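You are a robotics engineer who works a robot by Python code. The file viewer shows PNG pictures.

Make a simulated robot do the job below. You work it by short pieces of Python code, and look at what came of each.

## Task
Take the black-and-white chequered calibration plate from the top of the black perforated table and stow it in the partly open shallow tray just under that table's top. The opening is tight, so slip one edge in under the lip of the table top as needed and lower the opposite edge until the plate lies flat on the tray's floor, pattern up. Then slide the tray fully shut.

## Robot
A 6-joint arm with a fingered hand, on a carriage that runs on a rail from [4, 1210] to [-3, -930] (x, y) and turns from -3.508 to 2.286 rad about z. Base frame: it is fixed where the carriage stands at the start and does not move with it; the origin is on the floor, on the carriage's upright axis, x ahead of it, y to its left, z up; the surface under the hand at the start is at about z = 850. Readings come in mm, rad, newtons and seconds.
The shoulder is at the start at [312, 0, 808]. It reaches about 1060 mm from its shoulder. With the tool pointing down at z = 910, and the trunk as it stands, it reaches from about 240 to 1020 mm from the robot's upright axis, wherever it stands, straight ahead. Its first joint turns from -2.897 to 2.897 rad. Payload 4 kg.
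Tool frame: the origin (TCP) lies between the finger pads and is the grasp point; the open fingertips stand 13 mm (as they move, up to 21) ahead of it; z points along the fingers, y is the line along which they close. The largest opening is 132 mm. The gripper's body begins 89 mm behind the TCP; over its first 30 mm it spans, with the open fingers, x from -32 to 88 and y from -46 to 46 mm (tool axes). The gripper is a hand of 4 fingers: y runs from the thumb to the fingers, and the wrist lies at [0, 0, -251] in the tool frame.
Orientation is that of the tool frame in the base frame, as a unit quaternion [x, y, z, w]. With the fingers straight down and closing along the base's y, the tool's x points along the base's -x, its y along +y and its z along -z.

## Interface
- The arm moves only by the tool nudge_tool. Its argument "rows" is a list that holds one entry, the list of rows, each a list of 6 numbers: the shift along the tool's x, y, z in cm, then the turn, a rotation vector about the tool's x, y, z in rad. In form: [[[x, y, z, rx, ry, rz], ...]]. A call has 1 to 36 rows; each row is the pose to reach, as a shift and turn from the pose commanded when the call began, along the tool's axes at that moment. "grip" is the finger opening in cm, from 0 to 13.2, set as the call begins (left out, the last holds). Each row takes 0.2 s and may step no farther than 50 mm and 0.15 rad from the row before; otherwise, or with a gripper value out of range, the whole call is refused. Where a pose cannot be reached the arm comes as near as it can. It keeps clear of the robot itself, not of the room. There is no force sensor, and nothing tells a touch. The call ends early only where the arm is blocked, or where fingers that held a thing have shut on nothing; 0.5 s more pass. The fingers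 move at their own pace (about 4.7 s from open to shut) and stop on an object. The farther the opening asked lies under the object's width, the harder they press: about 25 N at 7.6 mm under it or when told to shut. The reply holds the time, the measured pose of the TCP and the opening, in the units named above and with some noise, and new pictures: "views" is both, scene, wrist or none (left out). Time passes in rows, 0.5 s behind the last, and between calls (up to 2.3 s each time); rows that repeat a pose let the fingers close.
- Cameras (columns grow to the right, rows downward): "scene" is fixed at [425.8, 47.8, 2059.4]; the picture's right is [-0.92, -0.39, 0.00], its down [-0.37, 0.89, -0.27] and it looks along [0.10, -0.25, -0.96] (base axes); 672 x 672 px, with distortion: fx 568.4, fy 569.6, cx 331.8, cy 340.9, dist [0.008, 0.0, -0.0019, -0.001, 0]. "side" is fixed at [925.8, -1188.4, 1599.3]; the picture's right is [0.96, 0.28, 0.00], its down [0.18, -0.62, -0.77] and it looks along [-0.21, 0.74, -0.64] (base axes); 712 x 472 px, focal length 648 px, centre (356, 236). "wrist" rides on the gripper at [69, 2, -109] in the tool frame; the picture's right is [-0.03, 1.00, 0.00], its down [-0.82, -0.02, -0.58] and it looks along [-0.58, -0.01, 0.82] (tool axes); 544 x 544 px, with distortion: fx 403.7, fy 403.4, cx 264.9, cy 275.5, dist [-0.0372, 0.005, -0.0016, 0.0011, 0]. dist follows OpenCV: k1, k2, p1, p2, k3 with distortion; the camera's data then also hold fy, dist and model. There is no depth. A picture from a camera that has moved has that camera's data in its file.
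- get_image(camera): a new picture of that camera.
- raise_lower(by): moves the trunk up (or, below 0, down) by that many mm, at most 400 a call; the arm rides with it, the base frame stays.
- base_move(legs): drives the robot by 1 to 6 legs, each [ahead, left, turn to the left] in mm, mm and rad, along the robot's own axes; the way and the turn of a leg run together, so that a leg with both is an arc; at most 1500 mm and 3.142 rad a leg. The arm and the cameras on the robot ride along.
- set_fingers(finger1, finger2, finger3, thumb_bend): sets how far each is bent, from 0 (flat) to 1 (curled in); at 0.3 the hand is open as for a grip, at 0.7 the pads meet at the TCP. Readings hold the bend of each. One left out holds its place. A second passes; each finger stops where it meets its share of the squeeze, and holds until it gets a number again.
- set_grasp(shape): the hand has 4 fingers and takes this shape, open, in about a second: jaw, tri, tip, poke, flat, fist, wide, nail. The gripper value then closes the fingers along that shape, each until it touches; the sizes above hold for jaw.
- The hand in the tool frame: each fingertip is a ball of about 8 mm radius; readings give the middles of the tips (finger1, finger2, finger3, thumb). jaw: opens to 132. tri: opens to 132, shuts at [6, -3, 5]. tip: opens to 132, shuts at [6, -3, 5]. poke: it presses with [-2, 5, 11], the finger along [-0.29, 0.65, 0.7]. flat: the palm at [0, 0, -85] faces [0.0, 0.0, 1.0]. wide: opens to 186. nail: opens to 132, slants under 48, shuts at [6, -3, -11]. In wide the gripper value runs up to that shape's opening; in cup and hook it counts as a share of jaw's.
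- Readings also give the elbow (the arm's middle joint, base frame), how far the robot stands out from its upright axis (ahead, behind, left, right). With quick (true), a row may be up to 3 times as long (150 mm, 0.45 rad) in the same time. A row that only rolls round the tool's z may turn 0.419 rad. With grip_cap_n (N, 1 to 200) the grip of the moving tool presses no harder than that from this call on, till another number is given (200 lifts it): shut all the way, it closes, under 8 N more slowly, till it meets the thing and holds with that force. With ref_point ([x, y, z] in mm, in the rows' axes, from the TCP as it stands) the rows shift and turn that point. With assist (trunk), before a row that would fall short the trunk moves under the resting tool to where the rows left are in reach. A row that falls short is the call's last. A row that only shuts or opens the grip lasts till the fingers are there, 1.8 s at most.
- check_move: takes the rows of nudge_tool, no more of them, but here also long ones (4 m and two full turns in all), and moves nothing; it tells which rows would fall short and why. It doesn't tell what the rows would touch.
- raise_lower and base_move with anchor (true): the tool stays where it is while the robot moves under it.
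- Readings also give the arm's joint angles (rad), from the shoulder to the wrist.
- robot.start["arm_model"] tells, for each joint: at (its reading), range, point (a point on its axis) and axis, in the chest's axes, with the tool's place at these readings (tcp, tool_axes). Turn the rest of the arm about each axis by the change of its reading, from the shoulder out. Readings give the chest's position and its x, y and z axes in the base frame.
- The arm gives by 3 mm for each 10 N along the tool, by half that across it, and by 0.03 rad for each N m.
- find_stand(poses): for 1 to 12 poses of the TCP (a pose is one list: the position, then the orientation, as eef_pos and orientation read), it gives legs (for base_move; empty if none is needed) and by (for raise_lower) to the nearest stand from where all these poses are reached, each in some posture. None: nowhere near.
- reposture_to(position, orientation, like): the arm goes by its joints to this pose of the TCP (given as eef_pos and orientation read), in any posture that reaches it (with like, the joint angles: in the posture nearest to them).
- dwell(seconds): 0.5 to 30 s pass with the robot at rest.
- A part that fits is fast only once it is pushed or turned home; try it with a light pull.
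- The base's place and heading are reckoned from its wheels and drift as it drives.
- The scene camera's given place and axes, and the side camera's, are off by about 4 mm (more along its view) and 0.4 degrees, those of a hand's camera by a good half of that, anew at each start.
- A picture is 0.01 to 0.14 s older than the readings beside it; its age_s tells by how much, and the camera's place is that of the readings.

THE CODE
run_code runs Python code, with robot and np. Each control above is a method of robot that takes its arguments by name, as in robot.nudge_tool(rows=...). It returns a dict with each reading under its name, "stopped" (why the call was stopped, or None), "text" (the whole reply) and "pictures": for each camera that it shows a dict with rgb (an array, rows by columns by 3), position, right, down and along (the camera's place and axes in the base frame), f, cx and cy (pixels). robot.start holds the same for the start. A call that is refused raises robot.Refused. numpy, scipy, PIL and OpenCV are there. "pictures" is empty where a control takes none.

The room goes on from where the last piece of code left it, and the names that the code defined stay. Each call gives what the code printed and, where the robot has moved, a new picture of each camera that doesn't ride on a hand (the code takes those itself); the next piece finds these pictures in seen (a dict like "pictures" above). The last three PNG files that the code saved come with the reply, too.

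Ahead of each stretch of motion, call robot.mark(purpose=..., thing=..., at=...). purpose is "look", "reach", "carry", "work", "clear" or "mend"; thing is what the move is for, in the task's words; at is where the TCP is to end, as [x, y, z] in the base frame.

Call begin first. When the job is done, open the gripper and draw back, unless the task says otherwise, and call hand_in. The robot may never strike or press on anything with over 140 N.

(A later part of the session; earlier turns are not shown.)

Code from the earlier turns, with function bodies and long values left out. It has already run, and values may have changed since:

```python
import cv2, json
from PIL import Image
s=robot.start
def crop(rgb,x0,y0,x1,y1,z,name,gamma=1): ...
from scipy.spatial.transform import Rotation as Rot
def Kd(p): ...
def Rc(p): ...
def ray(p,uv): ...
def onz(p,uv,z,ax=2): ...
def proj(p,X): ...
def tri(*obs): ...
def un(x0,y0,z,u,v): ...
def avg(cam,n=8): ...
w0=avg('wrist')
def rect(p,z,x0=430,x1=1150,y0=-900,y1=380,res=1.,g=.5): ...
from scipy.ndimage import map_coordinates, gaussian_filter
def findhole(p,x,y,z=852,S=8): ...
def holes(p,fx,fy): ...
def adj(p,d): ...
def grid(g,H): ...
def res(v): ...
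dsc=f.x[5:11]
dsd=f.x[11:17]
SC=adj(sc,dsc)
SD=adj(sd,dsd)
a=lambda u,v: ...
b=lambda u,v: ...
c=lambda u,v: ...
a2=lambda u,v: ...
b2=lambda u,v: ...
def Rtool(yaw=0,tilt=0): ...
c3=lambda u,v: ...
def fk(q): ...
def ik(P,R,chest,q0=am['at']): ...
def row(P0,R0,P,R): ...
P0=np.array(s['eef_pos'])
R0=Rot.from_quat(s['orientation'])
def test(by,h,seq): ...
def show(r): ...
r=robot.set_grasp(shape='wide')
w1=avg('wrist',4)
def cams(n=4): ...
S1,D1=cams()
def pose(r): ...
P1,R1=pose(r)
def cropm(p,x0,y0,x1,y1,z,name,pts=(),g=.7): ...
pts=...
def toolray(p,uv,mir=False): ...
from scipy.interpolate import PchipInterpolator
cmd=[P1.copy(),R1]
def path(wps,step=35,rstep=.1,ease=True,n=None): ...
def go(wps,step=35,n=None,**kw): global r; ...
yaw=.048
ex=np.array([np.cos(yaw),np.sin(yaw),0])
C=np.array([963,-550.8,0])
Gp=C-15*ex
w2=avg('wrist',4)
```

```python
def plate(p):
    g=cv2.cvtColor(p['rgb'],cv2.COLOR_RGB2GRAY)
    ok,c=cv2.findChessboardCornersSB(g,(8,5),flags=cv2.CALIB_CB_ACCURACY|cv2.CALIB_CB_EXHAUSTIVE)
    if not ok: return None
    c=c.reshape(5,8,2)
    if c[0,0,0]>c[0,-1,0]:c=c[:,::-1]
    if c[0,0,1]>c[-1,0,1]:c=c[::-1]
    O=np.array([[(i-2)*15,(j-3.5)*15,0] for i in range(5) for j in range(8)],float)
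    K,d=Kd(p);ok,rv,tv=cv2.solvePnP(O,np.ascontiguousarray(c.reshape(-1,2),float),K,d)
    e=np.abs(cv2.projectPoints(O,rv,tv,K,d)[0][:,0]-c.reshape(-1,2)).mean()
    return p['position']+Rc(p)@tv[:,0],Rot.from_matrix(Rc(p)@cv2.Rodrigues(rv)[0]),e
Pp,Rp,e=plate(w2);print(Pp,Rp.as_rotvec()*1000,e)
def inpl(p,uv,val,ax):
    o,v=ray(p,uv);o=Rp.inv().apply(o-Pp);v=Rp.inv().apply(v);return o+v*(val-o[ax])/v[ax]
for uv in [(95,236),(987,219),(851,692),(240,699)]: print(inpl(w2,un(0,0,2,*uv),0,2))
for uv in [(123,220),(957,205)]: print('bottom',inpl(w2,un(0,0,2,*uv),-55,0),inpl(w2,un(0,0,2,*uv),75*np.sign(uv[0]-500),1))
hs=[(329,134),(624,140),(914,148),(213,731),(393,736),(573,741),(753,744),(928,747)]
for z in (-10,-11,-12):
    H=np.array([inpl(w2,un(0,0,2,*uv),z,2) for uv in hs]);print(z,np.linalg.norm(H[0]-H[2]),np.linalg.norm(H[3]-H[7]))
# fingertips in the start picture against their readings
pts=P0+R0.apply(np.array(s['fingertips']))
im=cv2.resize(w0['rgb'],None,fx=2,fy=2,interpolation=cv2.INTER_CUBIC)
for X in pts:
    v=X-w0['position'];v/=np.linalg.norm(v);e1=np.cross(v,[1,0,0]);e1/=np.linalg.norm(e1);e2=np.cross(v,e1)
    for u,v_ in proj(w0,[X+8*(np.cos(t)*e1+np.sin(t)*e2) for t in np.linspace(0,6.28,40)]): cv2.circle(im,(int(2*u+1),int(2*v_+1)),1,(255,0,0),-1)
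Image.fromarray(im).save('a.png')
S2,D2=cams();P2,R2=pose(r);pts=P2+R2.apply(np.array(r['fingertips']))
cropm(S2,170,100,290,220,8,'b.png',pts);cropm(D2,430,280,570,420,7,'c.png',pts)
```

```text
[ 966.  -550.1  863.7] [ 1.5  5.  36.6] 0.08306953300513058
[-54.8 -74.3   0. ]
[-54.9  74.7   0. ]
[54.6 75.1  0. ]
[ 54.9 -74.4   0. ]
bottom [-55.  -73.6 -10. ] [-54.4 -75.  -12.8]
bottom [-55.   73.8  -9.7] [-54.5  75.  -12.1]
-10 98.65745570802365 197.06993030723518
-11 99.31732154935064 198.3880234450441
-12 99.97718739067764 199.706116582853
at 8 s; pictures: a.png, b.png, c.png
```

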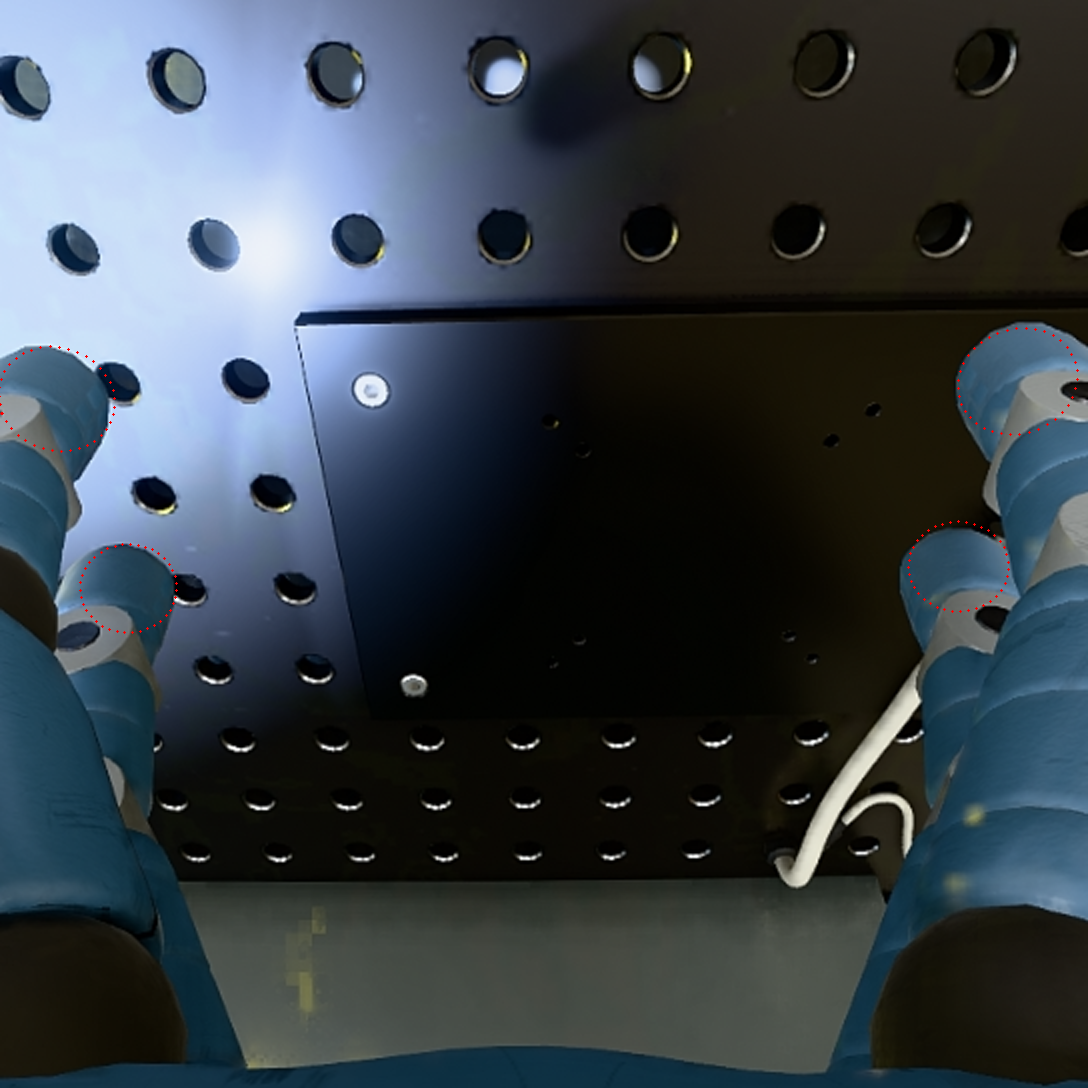

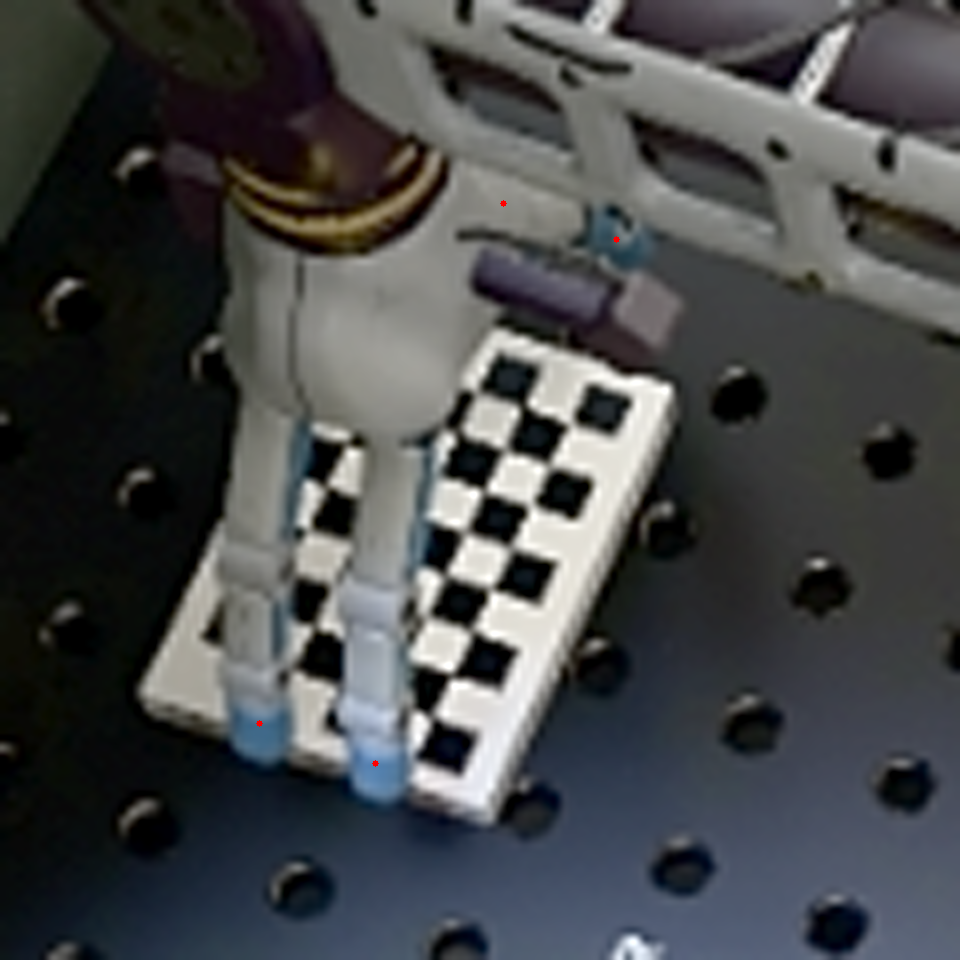

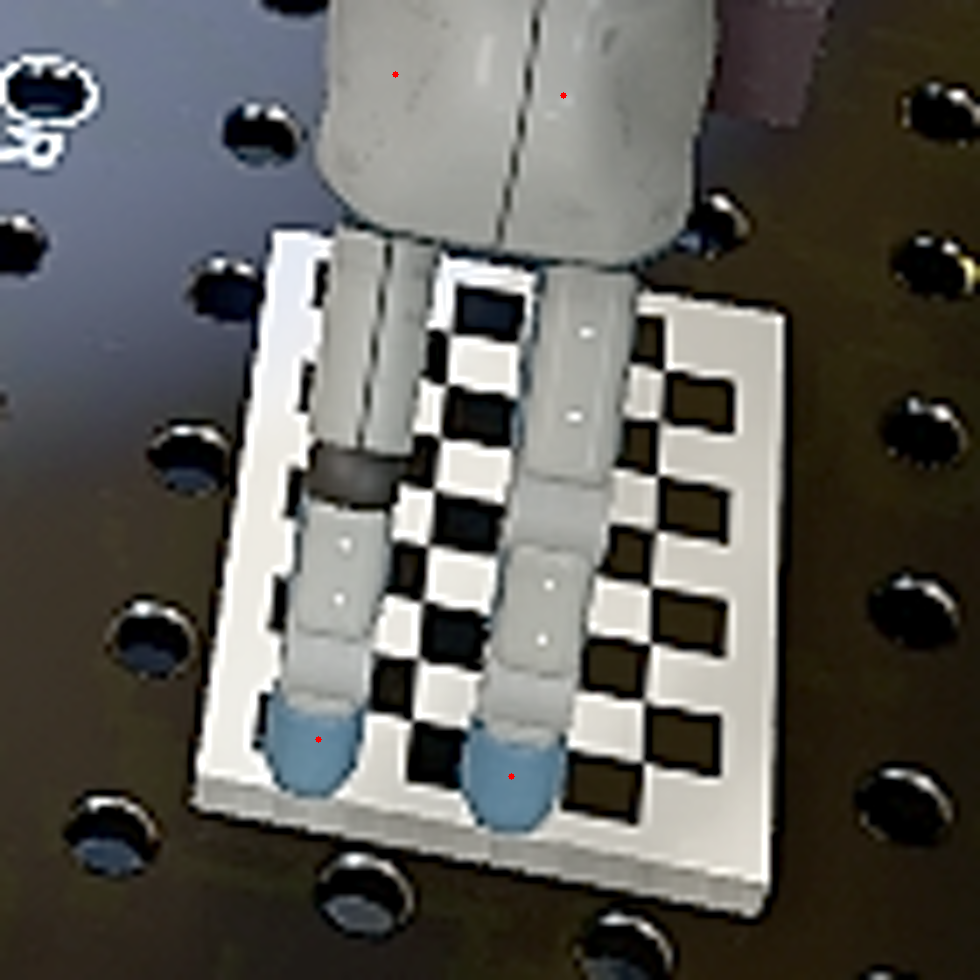

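```python
yaw=.041
ex=np.array([np.cos(yaw),np.sin(yaw),0])
C=np.array([965.3,-550.2,0]);Gp=C-13*ex
robot.mark(purpose='reach',thing='chequered calibration plate',at=[Gp[0],Gp[1],858.7])
go([(Gp+[0,0,858.7],Rtool(yaw))],n=4)
r=robot.nudge_tool(rows=[[[0]*6]],grip=13.9);show(r)
w3=avg('wrist',3);Image.fromarray(cv2.resize(w3['rgb'],None,fx=2,fy=2,interpolation=cv2.INTER_CUBIC)).save('a.png')
def inhand(w):
    o=plate(w)
    if o is None: print('no pattern');return
    Pp,Rp,e=o;P,R=pose(r);print('plate',Pp,Rp.as_rotvec()*1000,'err',round(e,2),'in hand',R.inv().apply(Pp-P),(Rtool()*R.inv()*Rp).as_rotvec()*1000)
inhand(w3)
S2,D2=cams();P2,R2=pose(r);pts=P2+R2.apply(np.array(r['fingertips']))
cropm(S2,170,100,290,220,8,'b.png',pts);cropm(D2,430,290,570,430,7,'c.png',pts)
```

```text
4 rows
{'stopped': None, 't': 8.8, 'eef_pos': [953.1, -550.5, 857.9], 'orientation': [-0.022, 1.0, -0.002, -0.003], 'gripper_width': 164.7, 'fingertips': [[17.8, 90.8, -5.0], [-17.8, 91.2, -6.4], [-17.7, -90.9, -5.4], [18.0, -91.0, -5.5]], 'bend': [0.15, 0.15, 0.14, 0.05], 'joint angles': [0.344, 0.623, 0.0, 1.107, -0.002, 1.414, -1.646], 'robot x, y, heading': [-4.2, -625.4, 0.309], 'chest position': [294.1, -531.0, 807.8]}
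{'stopped': None, 't': 10.1, 'eef_pos': [951.4, -550.4, 859.0], 'orientation': [-0.022, 1.0, -0.002, -0.003], 'gripper_width': 147.9, 'fingertips': [[18.3, 80.5, 1.2], [-17.6, 80.0, 0.6], [-17.7, -80.4, 1.7], [18.4, -80.0, 0.3]], 'bend': [0.25, 0.25, 0.24, 0.18], 'joint angles': [0.342, 0.623, 0.0, 1.103, -0.002, 1.419, -1.644], 'robot x, y, heading': [-4.2, -625.4, 0.309], 'chest position': [294.1, -530.9, 807.8]}
plate [ 964.  -551.2  863.7] [ 1.9  3.1 38.9] err 0.14 in hand [-12.5  -1.4  -4.8] [ 5.9 -3.  -5.1]
at 10 s; pictures: scene, side, a.png, b.png, c.png
```

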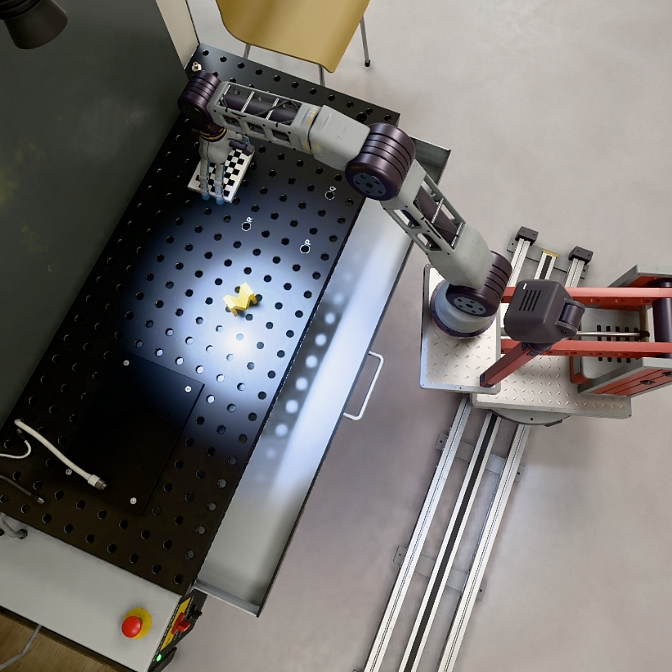

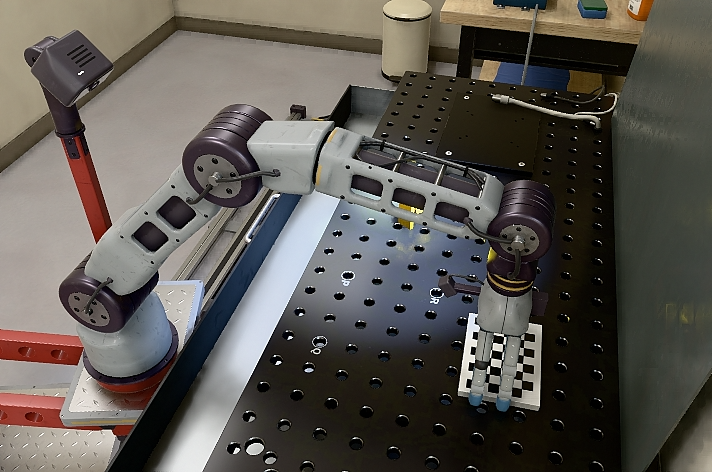

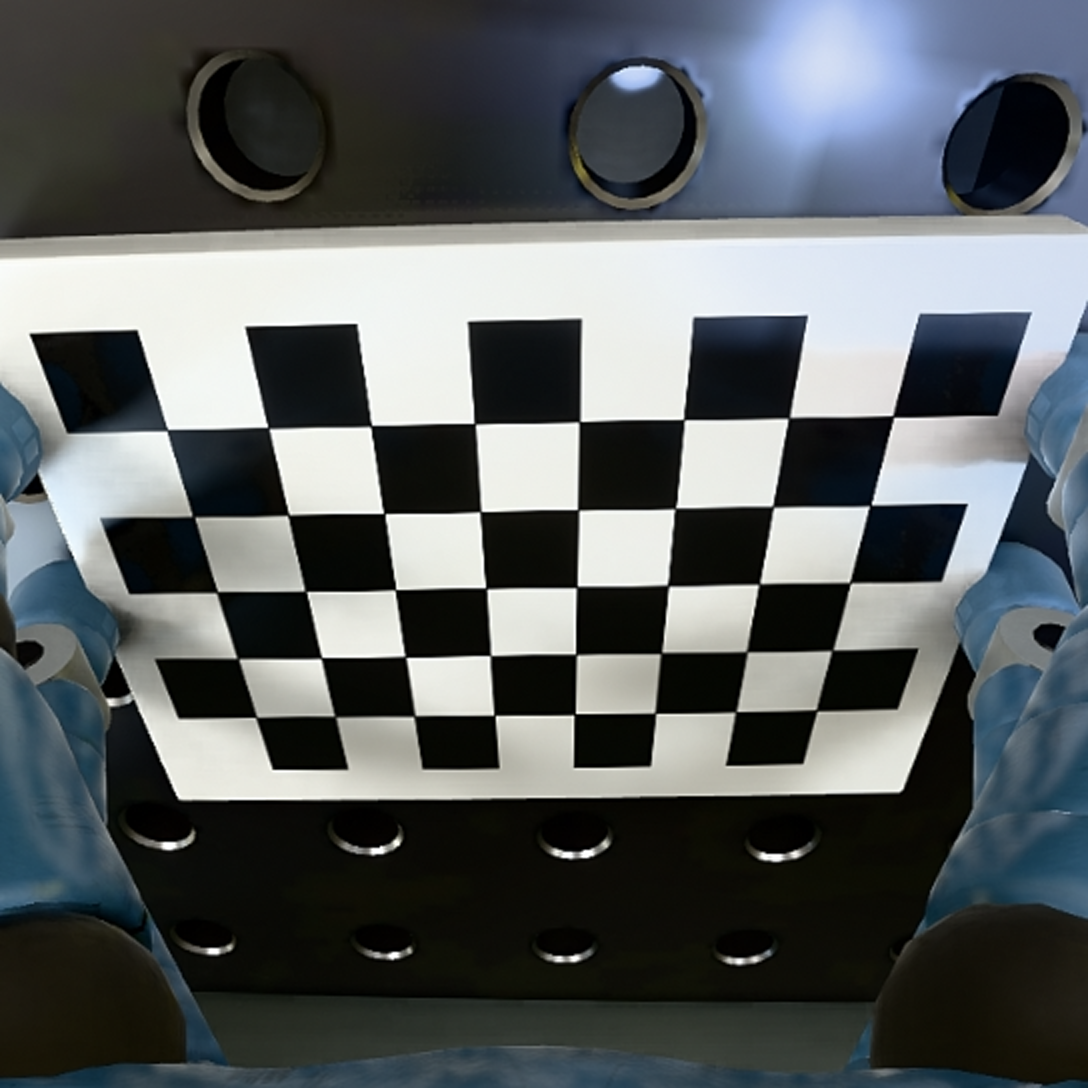

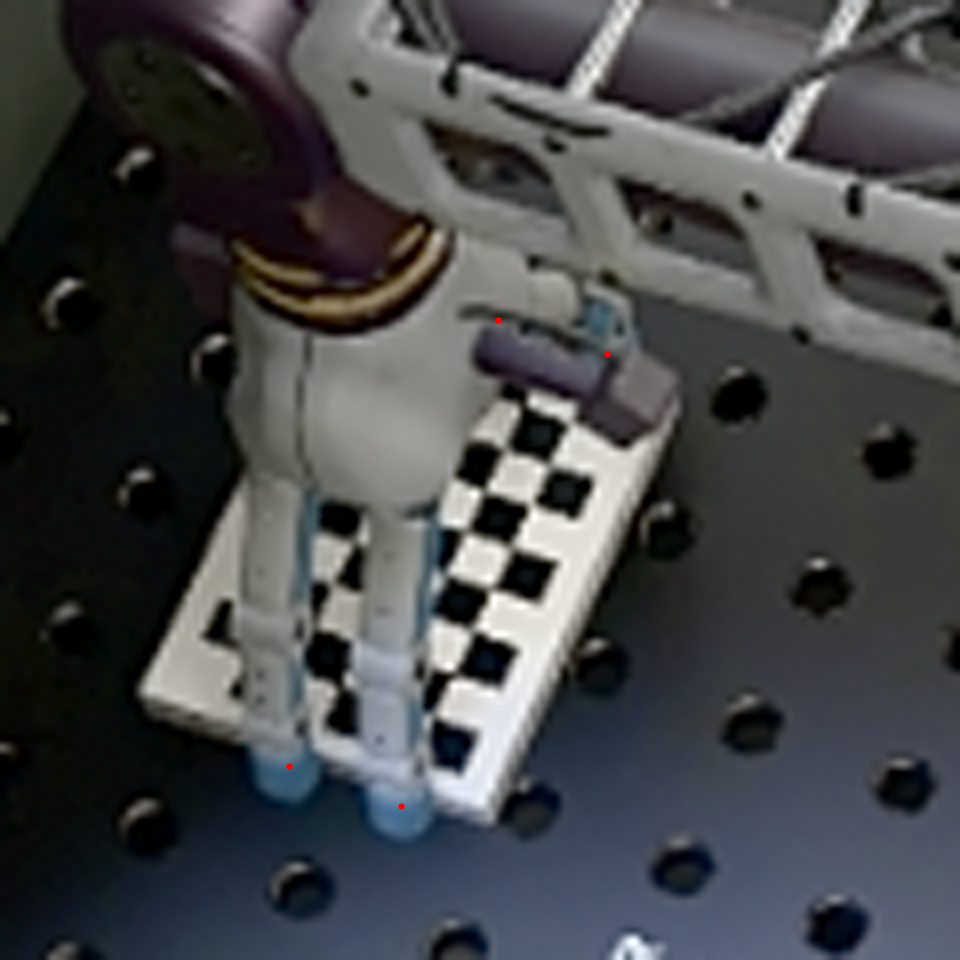

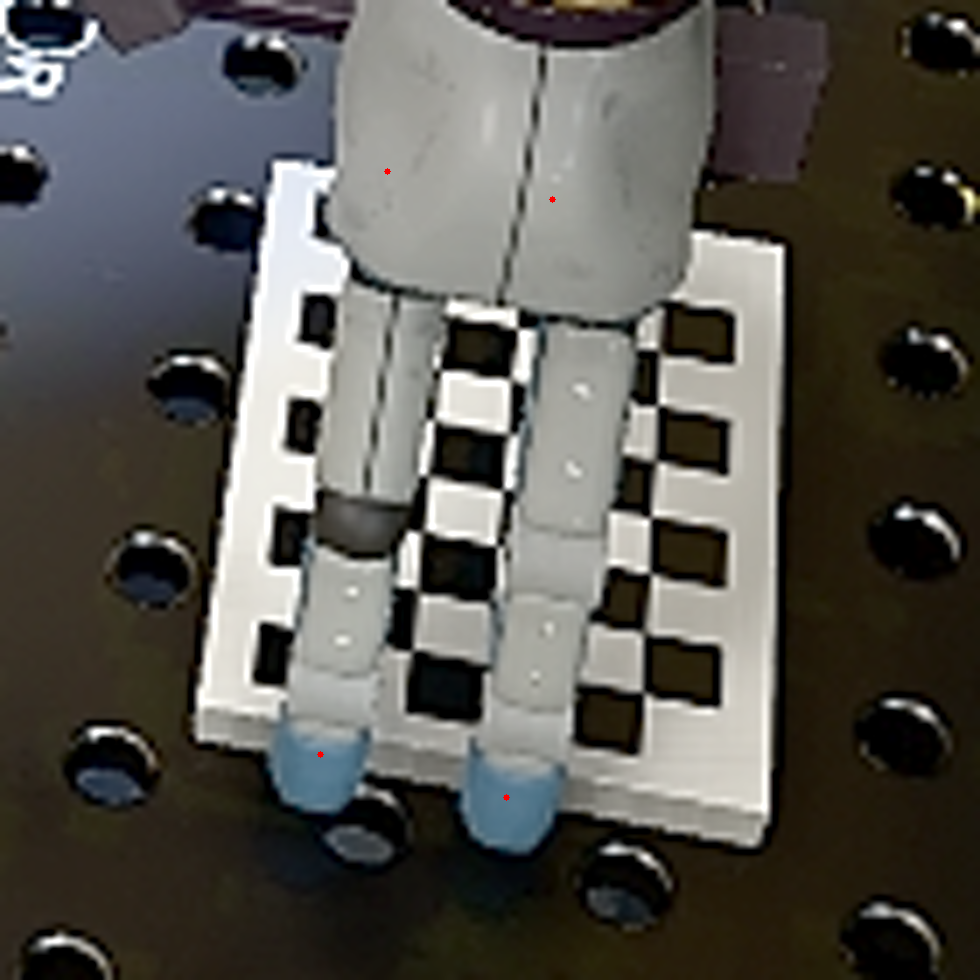

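```python
robot.mark(purpose='carry',thing='chequered calibration plate',at=[562,-345,725])
go([(Gp+[0,0,868],Rtool(yaw),7),(Gp+[-12,3,885],Rtool(yaw),15)])
w4=avg('wrist',3);inhand(w4);Image.fromarray(w4['rgb']).save('a.png')
```

```text
4 rows
{'stopped': None, 't': 11.3, 'eef_pos': [940.8, -547.5, 884.5], 'orientation': [-0.022, 1.0, -0.002, -0.003], 'gripper_width': 146.2, 'fingertips': [[18.3, 80.5, 1.2], [-17.6, 80.0, 0.6], [-17.7, -80.4, 1.7], [18.4, -80.0, 0.3]], 'bend': [0.25, 0.25, 0.24, 0.16], 'joint angles': [0.339, 0.586, 0.0, 1.1, -0.002, 1.459, -1.641], 'robot x, y, heading': [-4.2, -625.4, 0.309], 'chest position': [294.2, -531.0, 807.8]}
plate [ 954.  -546.6  888.3] [ 2.8 -5.9 41.7] err 0.12 in hand [-13.2   0.3  -3.9] [  6.5 -12.   -2.2]
at 11 s; pictures: scene, side, a.png
```

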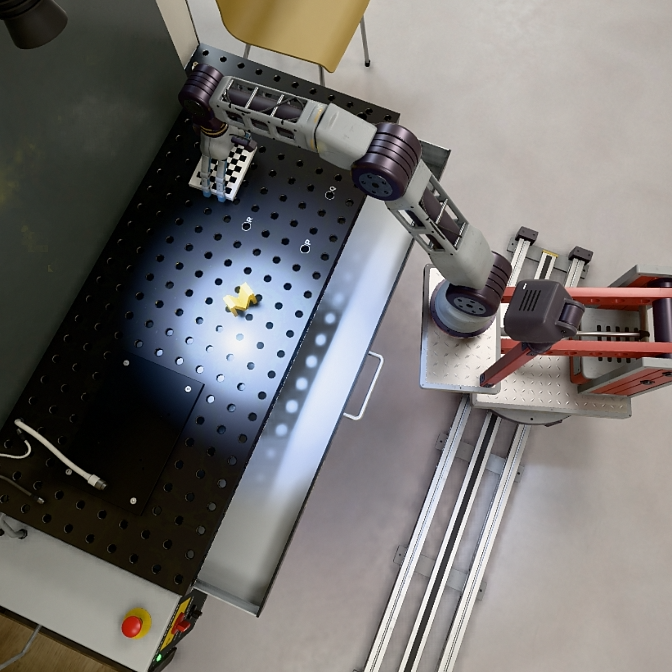

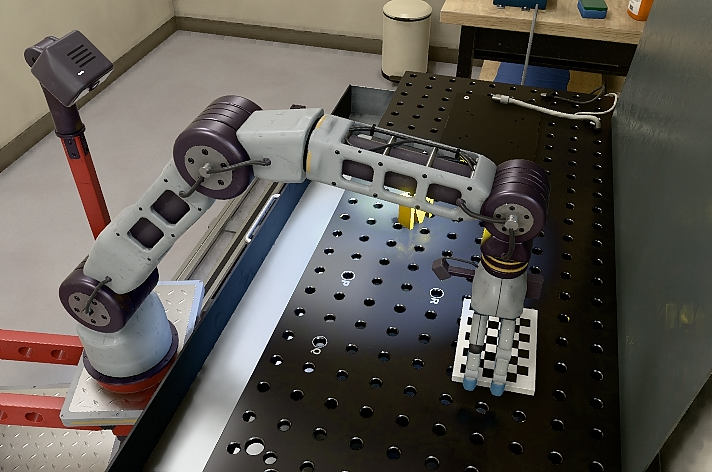

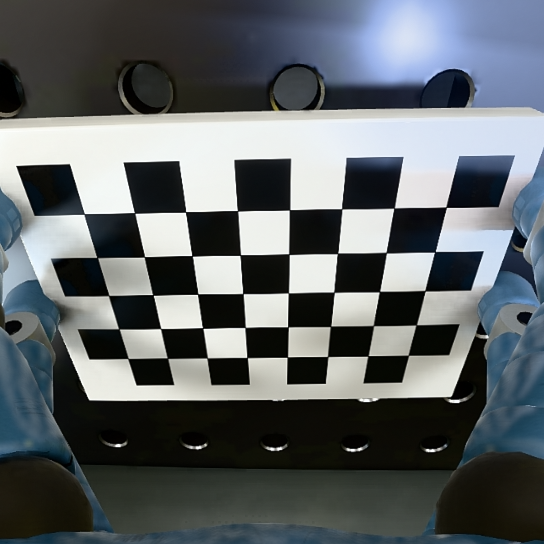

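```python
go([([860,-525,903],Rtool(.035),25),([700,-460,905],Rtool(.015,.03),34),([570,-365,897],Rtool(0,.10),30),([540,-345,875],Rtool(0,.13),16)])
w5=avg('wrist',3);inhand(w5);Image.fromarray(cv2.resize(w5['rgb'],None,fx=2,fy=2,interpolation=cv2.INTER_CUBIC)).save('a.png')
S2,D2=cams();P2,R2=pose(r);pts=P2+R2.apply(np.array(r['fingertips']))
Pp,Rp,e=plate(w5);cor=Pp+Rp.apply([[55,75,0],[55,-75,0],[-55,75,0],[-55,-75,0]]);print(cor)
cropm(S2,290,190,440,350,6,'b.png',np.r_[pts,cor]);cropm(D2,170,110,350,300,5,'c.png',np.r_[pts,cor])
```

```text
21 rows
{'stopped': None, 't': 16.0, 'eef_pos': [540.4, -344.1, 874.3], 'orientation': [0.001, 0.998, -0.001, -0.067], 'gripper_width': 146.3, 'fingertips': [[18.3, 80.5, 1.2], [-17.6, 80.0, 0.6], [-17.7, -80.4, 1.7], [18.4, -80.0, 0.3]], 'bend': [0.25, 0.25, 0.24, 0.17], 'joint angles': [-0.278, -0.157, 0.0, 2.129, 0.075, 1.285, -1.005], 'robot x, y, heading': [-4.2, -625.4, 0.309], 'chest position': [294.2, -531.0, 807.8]}
plate [ 554.7 -345.   876.3] [ -2.  122.8  -5.4] err 0.27 in hand [-13.9  -0.9  -3.9] [  0.2 -11.3  -3.4]
[[ 609.6 -270.3  869.4]
 [ 608.8 -420.3  869.8]
 [ 500.5 -269.7  882.9]
 [ 499.7 -419.7  883.2]]
at 16 s; pictures: scene, side, a.png, b.png, c.png
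```

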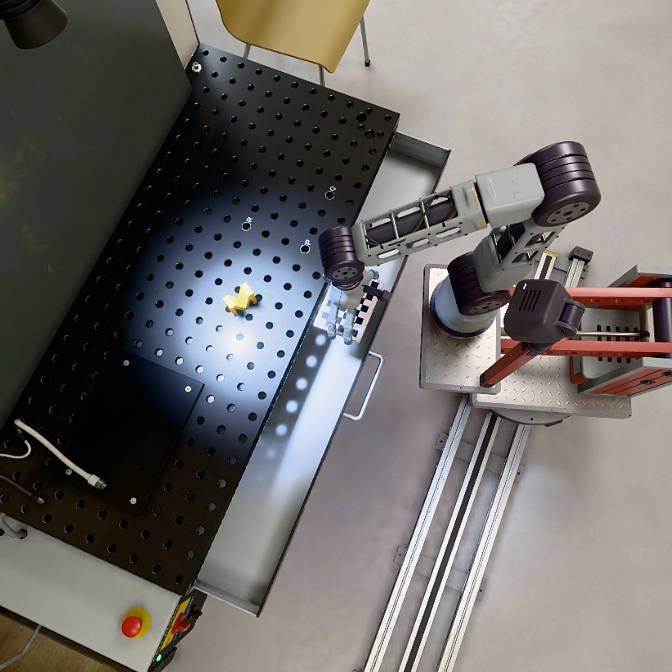

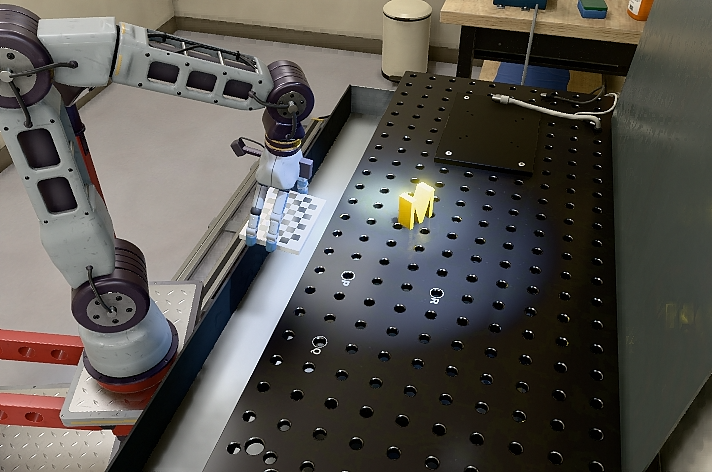

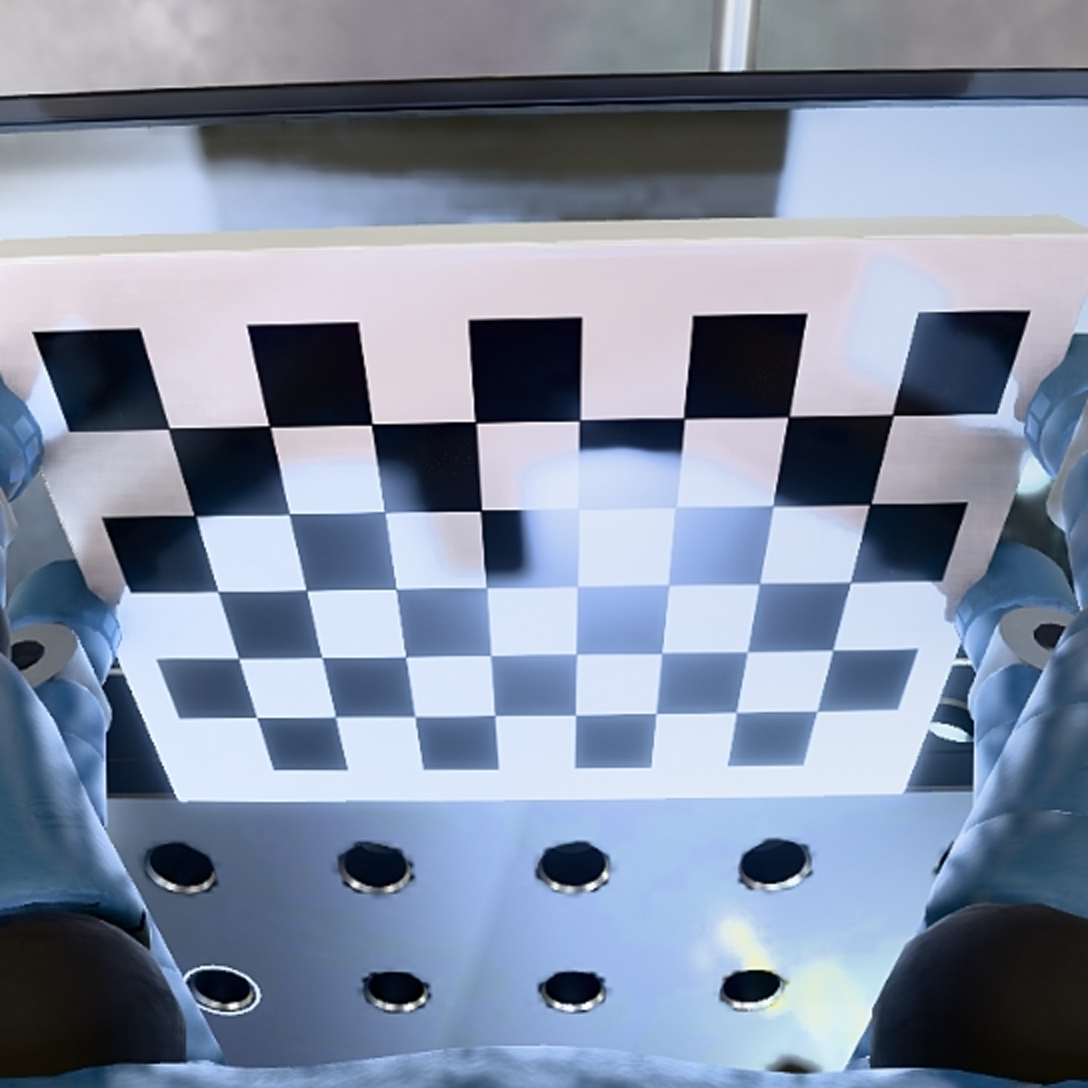

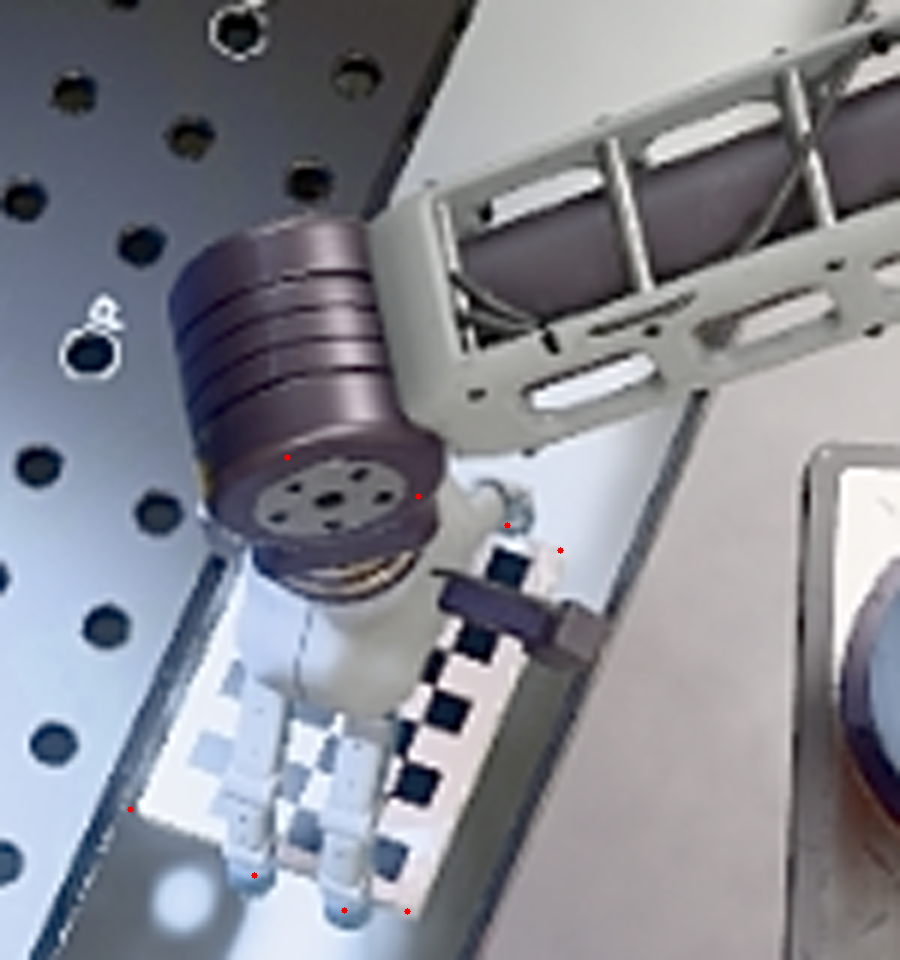

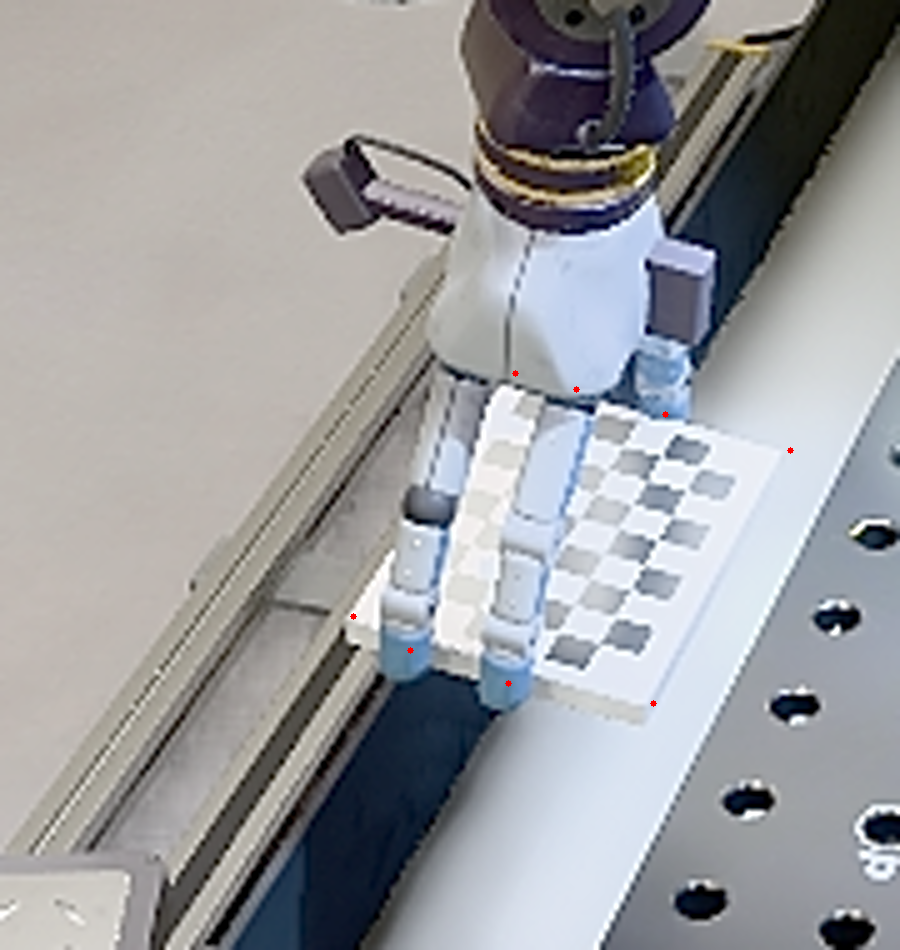

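```python
u2=lambda u,v:un(0,0,2,u,v)
print('cam',w5['position'])
print('wall outer',onz(w5,u2(544,76),794),'inner top',onz(w5,u2(544,104),794),'foot',onz(w5,u2(544,114),717))
print('table edge',onz(w5,u2(140,797),851),onz(w5,u2(940,792),851),'lip bottom',onz(w5,u2(112,673),624,0),onz(w5,u2(960,665),624,0))
print('holes',[onz(w5,u2(*p),851) for p in [(181,868),(375,868),(574,867),(776,865),(222,990)]])
print('handle leg',onz(w5,u2(735,40),750))
# wall top and foot in the side view, by sub-pixel edges
g=SD['rgb'].astype(float).mean(2)
for v in (150,190,270,300,340,400,440):
    ys=np.linspace(-850,320,400);pf=proj(SD,np.c_[np.full(400,481),ys,np.full(400,717)]);pt=proj(SD,np.c_[np.full(400,477),ys,np.full(400,794)]);pe=proj(SD,np.c_[np.full(400,624),ys,np.full(400,851)])
    out=[]
    for pp,sg in((pf,1),(pt,-1),(pe,-1)):
        acc=0;dd=np.arange(-4,4.01,.1)
        for vv in range(v-8,v+9):
            u0=np.interp(vv,pp[::-1,1],pp[::-1,0]);acc=acc+map_coordinates(g,[np.full(len(dd),vv),u0+dd],order=3)
        k=np.argmax(sg*np.gradient(acc));out.append((np.interp(v,pp[::-1,1],pp[::-1,0])+dd[k],v))
    print(v,onz(SD,out[0],481,0),onz(SD,out[1],477,0),onz(SD,out[2],851))
```

```text
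cam [ 487.8 -342.5  991.5]
wall outer [ 477.  -341.1  794. ] inner top [ 482.3 -341.2  794. ] foot [ 482.8 -340.7  717. ]
table edge [ 625.6 -440.7  851. ] [ 627.1 -251.2  851. ] lip bottom [ 624.  -469.9  802.8] [ 624.  -226.3  805.3]
holes [array([ 650. , -436.5,  851. ]), array([ 650. , -386.9,  851. ]), array([ 650.2, -337.1,  851. ]), array([ 650.6, -286.9,  851. ]), array([ 699.9, -436.7,  851. ])]
handle leg [ 467.6 -291.8  750. ]
150 [481.  122.5 715.6] [477.  -29.4 807.9] [623.8 -58.4 851. ]
190 [481.  -56.2 716.6] [ 477.  -175.5  799. ] [ 623.4 -208.5  851. ]
270 [ 481.  -338.3  717.8] [ 477.  -432.9  801.7] [ 623.7 -446.3  851. ]
300 [ 481.  -424.4  717.7] [ 477.  -509.6  800.5] [ 623.7 -519.4  851. ]
340 [ 481.  -526.8  717.7] [ 477.  -595.4  792.6] [ 623.6 -606.4  851. ]
400 [ 481.  -657.7  716.1] [ 477.  -716.2  792.7] [ 623.3 -718.4  851. ]
440 [ 481.  -734.1  716.1] [ 477.  -785.9  792.6] [ 623.4 -783.1  851. ]
at 16 s; pictures: none, as the robot has not moved
```

```python
robot.mark(purpose='carry',thing='chequered calibration plate',at=[561,-345,724.5])
go([([540,-345,800],Rtool(0,.13),20),([551,-345,769],Rtool(0,.12),16),([557,-345,747],Rtool(0,.065),11),([560,-345,733],Rtool(0,.025),7),([561,-345,724.5],Rtool(0,.003),4)])
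w6=avg('wrist',3);inhand(w6);Image.fromarray(cv2.resize(w6['rgb'],None,fx=2,fy=2,interpolation=cv2.INTER_CUBIC)).save('a.png')
S2,D2=cams()
cropm(S2,290,210,440,370,6,'b.png',g=1);cropm(D2,200,150,350,330,6,'c.png',g=1)
```

```text
16 rows
{'stopped': None, 't': 19.5, 'eef_pos': [559.5, -344.1, 723.1], 'orientation': [0.0, 1.0, -0.002, -0.003], 'gripper_width': 146.1, 'fingertips': [[18.3, 80.5, 1.2], [-17.6, 80.0, 0.6], [-17.7, -80.4, 1.7], [18.4, -80.0, 0.3]], 'bend': [0.25, 0.25, 0.24, 0.17], 'joint angles': [-0.298, 0.017, 0.0, 2.405, 0.002, 0.728, -0.962], 'robot x, y, heading': [-4.2, -625.4, 0.309], 'chest position': [294.2, -531.0, 807.8]}
no pattern
at 20 s; pictures: scene, side, a.png, b.png, c.png
```

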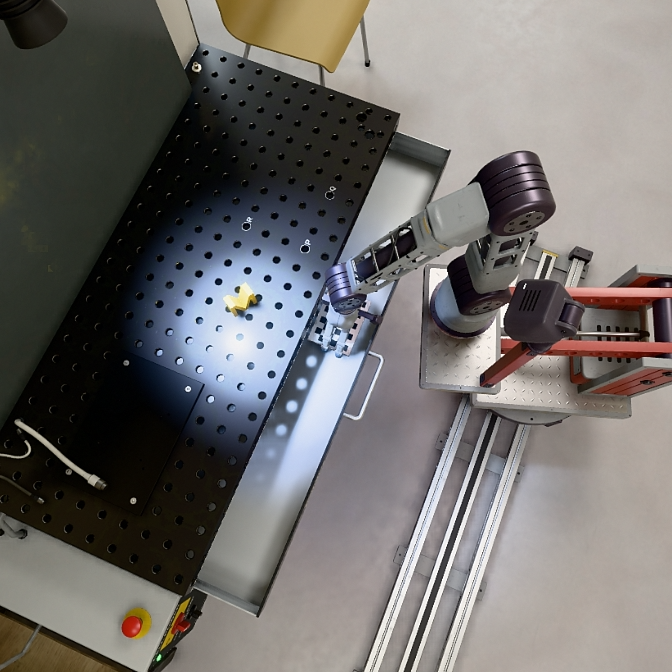

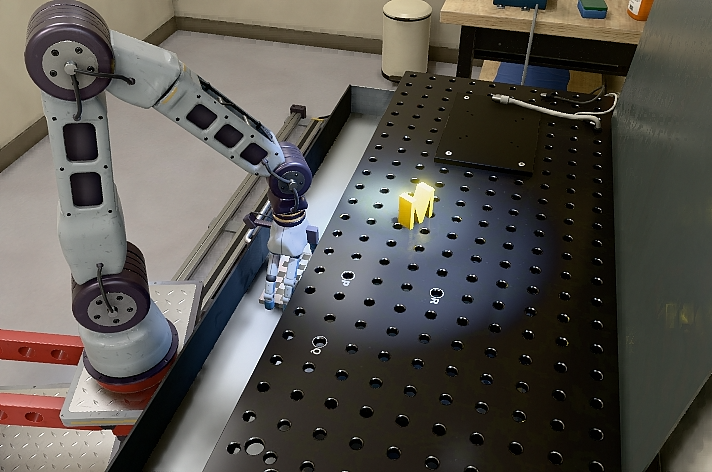

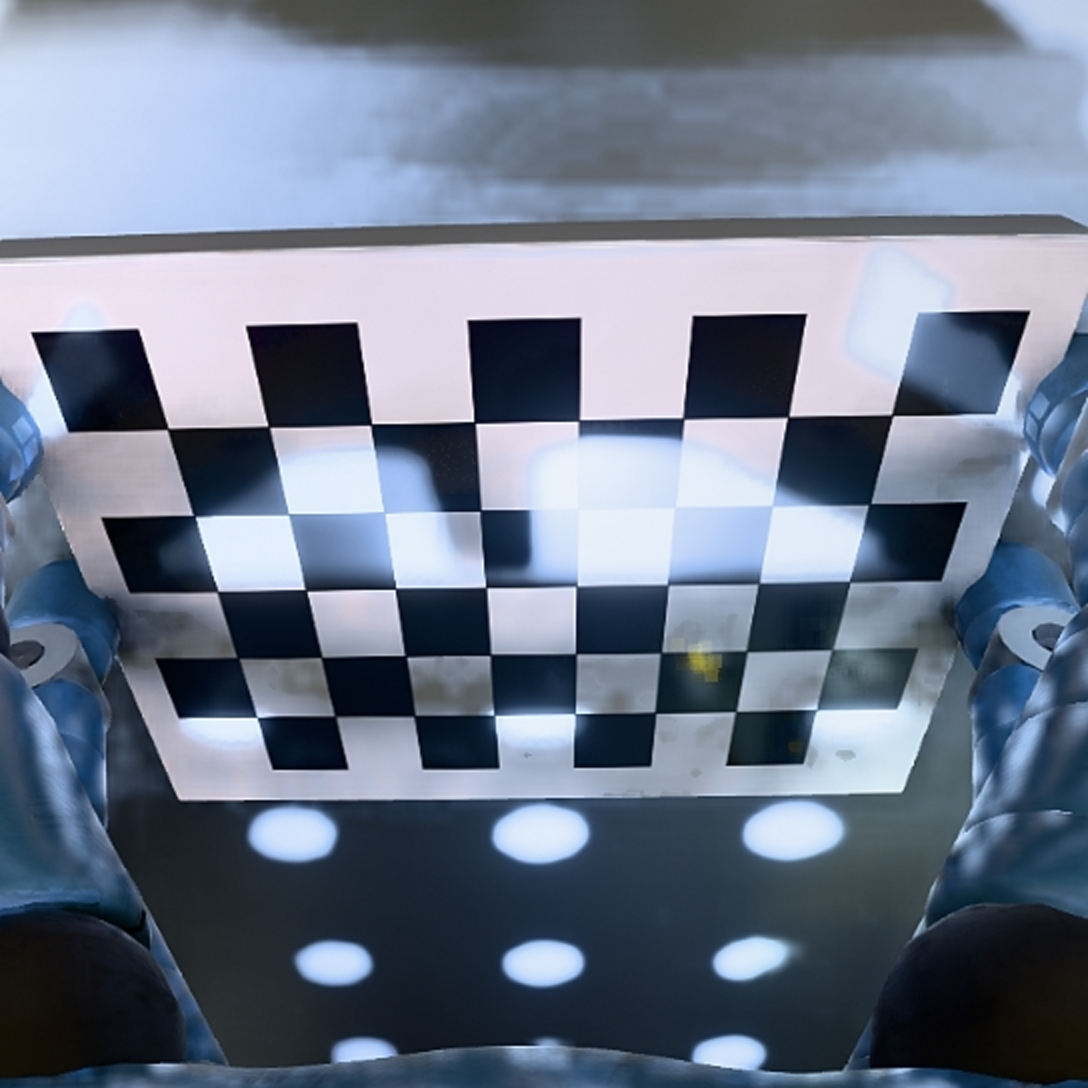

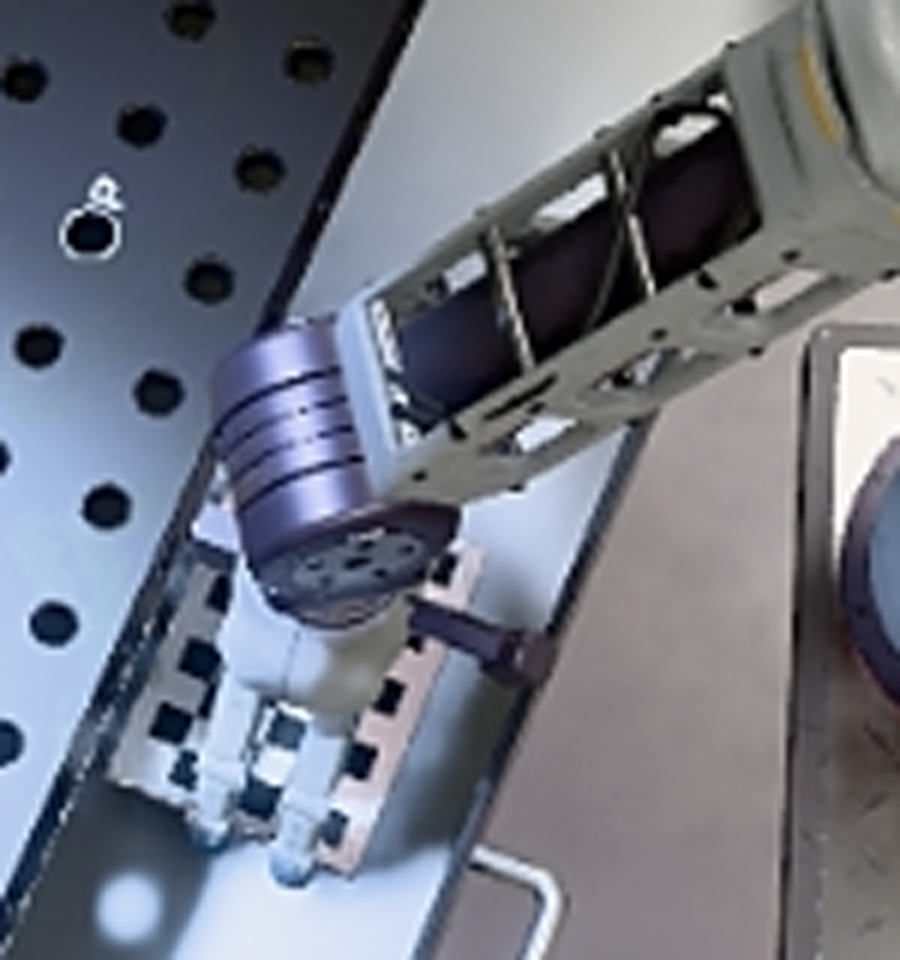

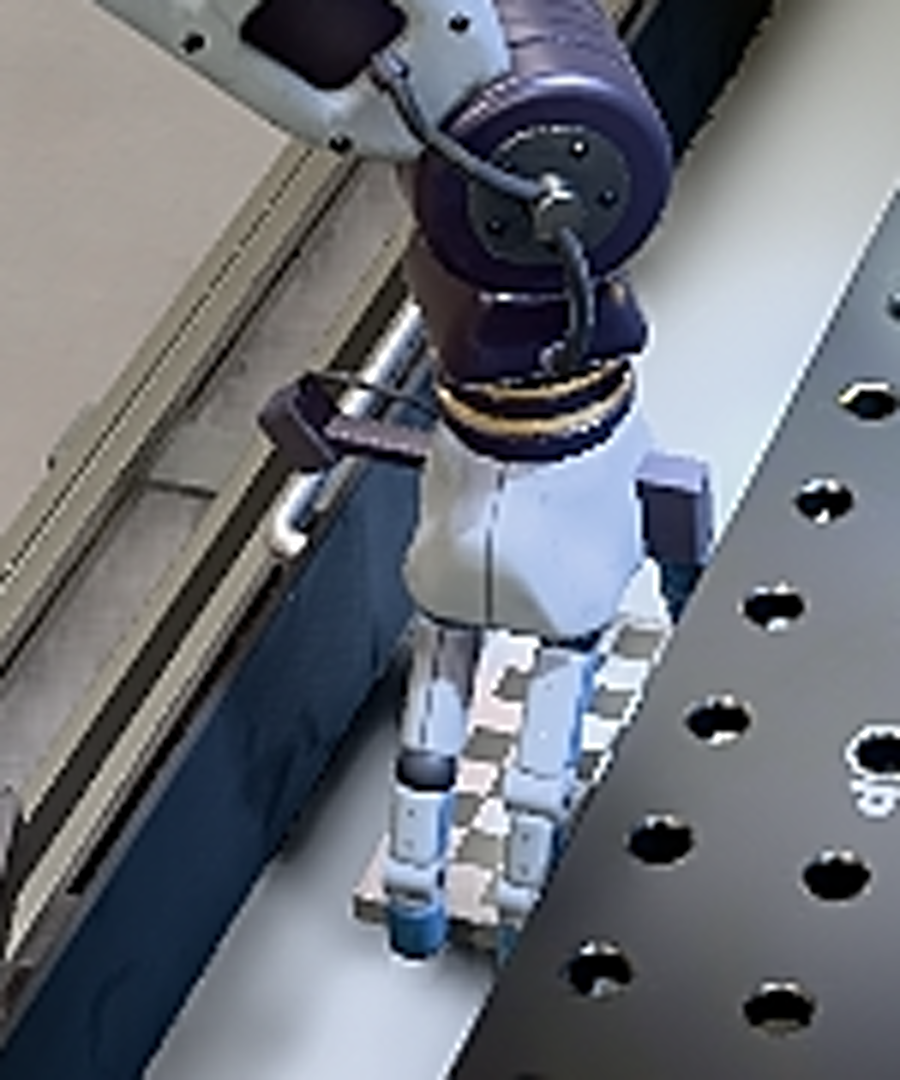

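```python
from scipy import ndimage as ni
im=rect(SC,717,560,630,-360,-10,.5,1).astype(float).mean(2)
Image.fromarray(im.astype(np.uint8)).save('a.png')
prof=im[50:90].mean(0);gp=np.gradient(gaussian_filter(prof,2))
from scipy.signal import find_peaks
up=find_peaks(gp,height=1,distance=40)[0]*.5-360;dn=find_peaks(-gp,height=1,distance=40)[0]*.5-360;print(up,dn)
g=w6['rgb'].astype(float).mean(2);lab,n=ni.label(g>150)
cs=[]
for p in [(293,834),(541,833),(793,830),(334,962),(544,963)]:
    l=lab[p[1]//2,p[0]//2];m=lab==l;m[:401]=False;c_=ni.center_of_mass(m);cs.append((c_[1],c_[0]))
print(cs)
for z in (719,717,715,713,711,709):
    X=np.array([onz(w6,c_,z) for c_ in cs]);print(z,X[:3,1],X[:,0],np.round([(X[2,1]-X[0,1])/2,X[4,1]-X[3,1],X[4,0]-X[1,0]],2))
P2,R2=pose(r);print('plate top',P2+R2.apply([-13.5,0,-3.9]),w6['position'])
```

```text
[-358.  -299.5 -240.  -179.5 -120.5  -78. ] [-329.5 -269.  -211.5 -151.5  -92.5]
[(np.float64(146.05875952121872), np.float64(416.5897714907508)), (np.float64(270.0236578707916), np.float64(416.39399454049135)), (np.float64(396.27896995708153), np.float64(414.91416309012874)), (np.float64(166.67438016528925), np.float64(481.0611570247934)), (np.float64(271.28248587570624), np.float64(481.1624293785311))]
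719 [-400.7 -343.9 -286.7] [648.4 648.7 649.  705.4 705.7] [57.  56.7 57. ]
717 [-401.8 -344.  -285.7] [651.1 651.5 651.8 709.2 709.5] [58.  57.7 58. ]
715 [-402.8 -344.  -284.7] [653.9 654.3 654.5 713.  713.3] [59.  58.7 59. ]
713 [-403.8 -344.  -283.7] [656.7 657.  657.3 716.7 717.1] [60.  59.7 60. ]
711 [-404.9 -344.1 -282.8] [659.4 659.8 660.1 720.5 720.9] [61.1 60.7 61. ]
709 [-405.9 -344.1 -281.8] [662.2 662.6 662.9 724.3 724.6] [62.1 61.7 62. ]
plate top [ 573.  -344.1  726.9] [ 492.  -342.1  832.2]
at 20 s; pictures: a.png
```

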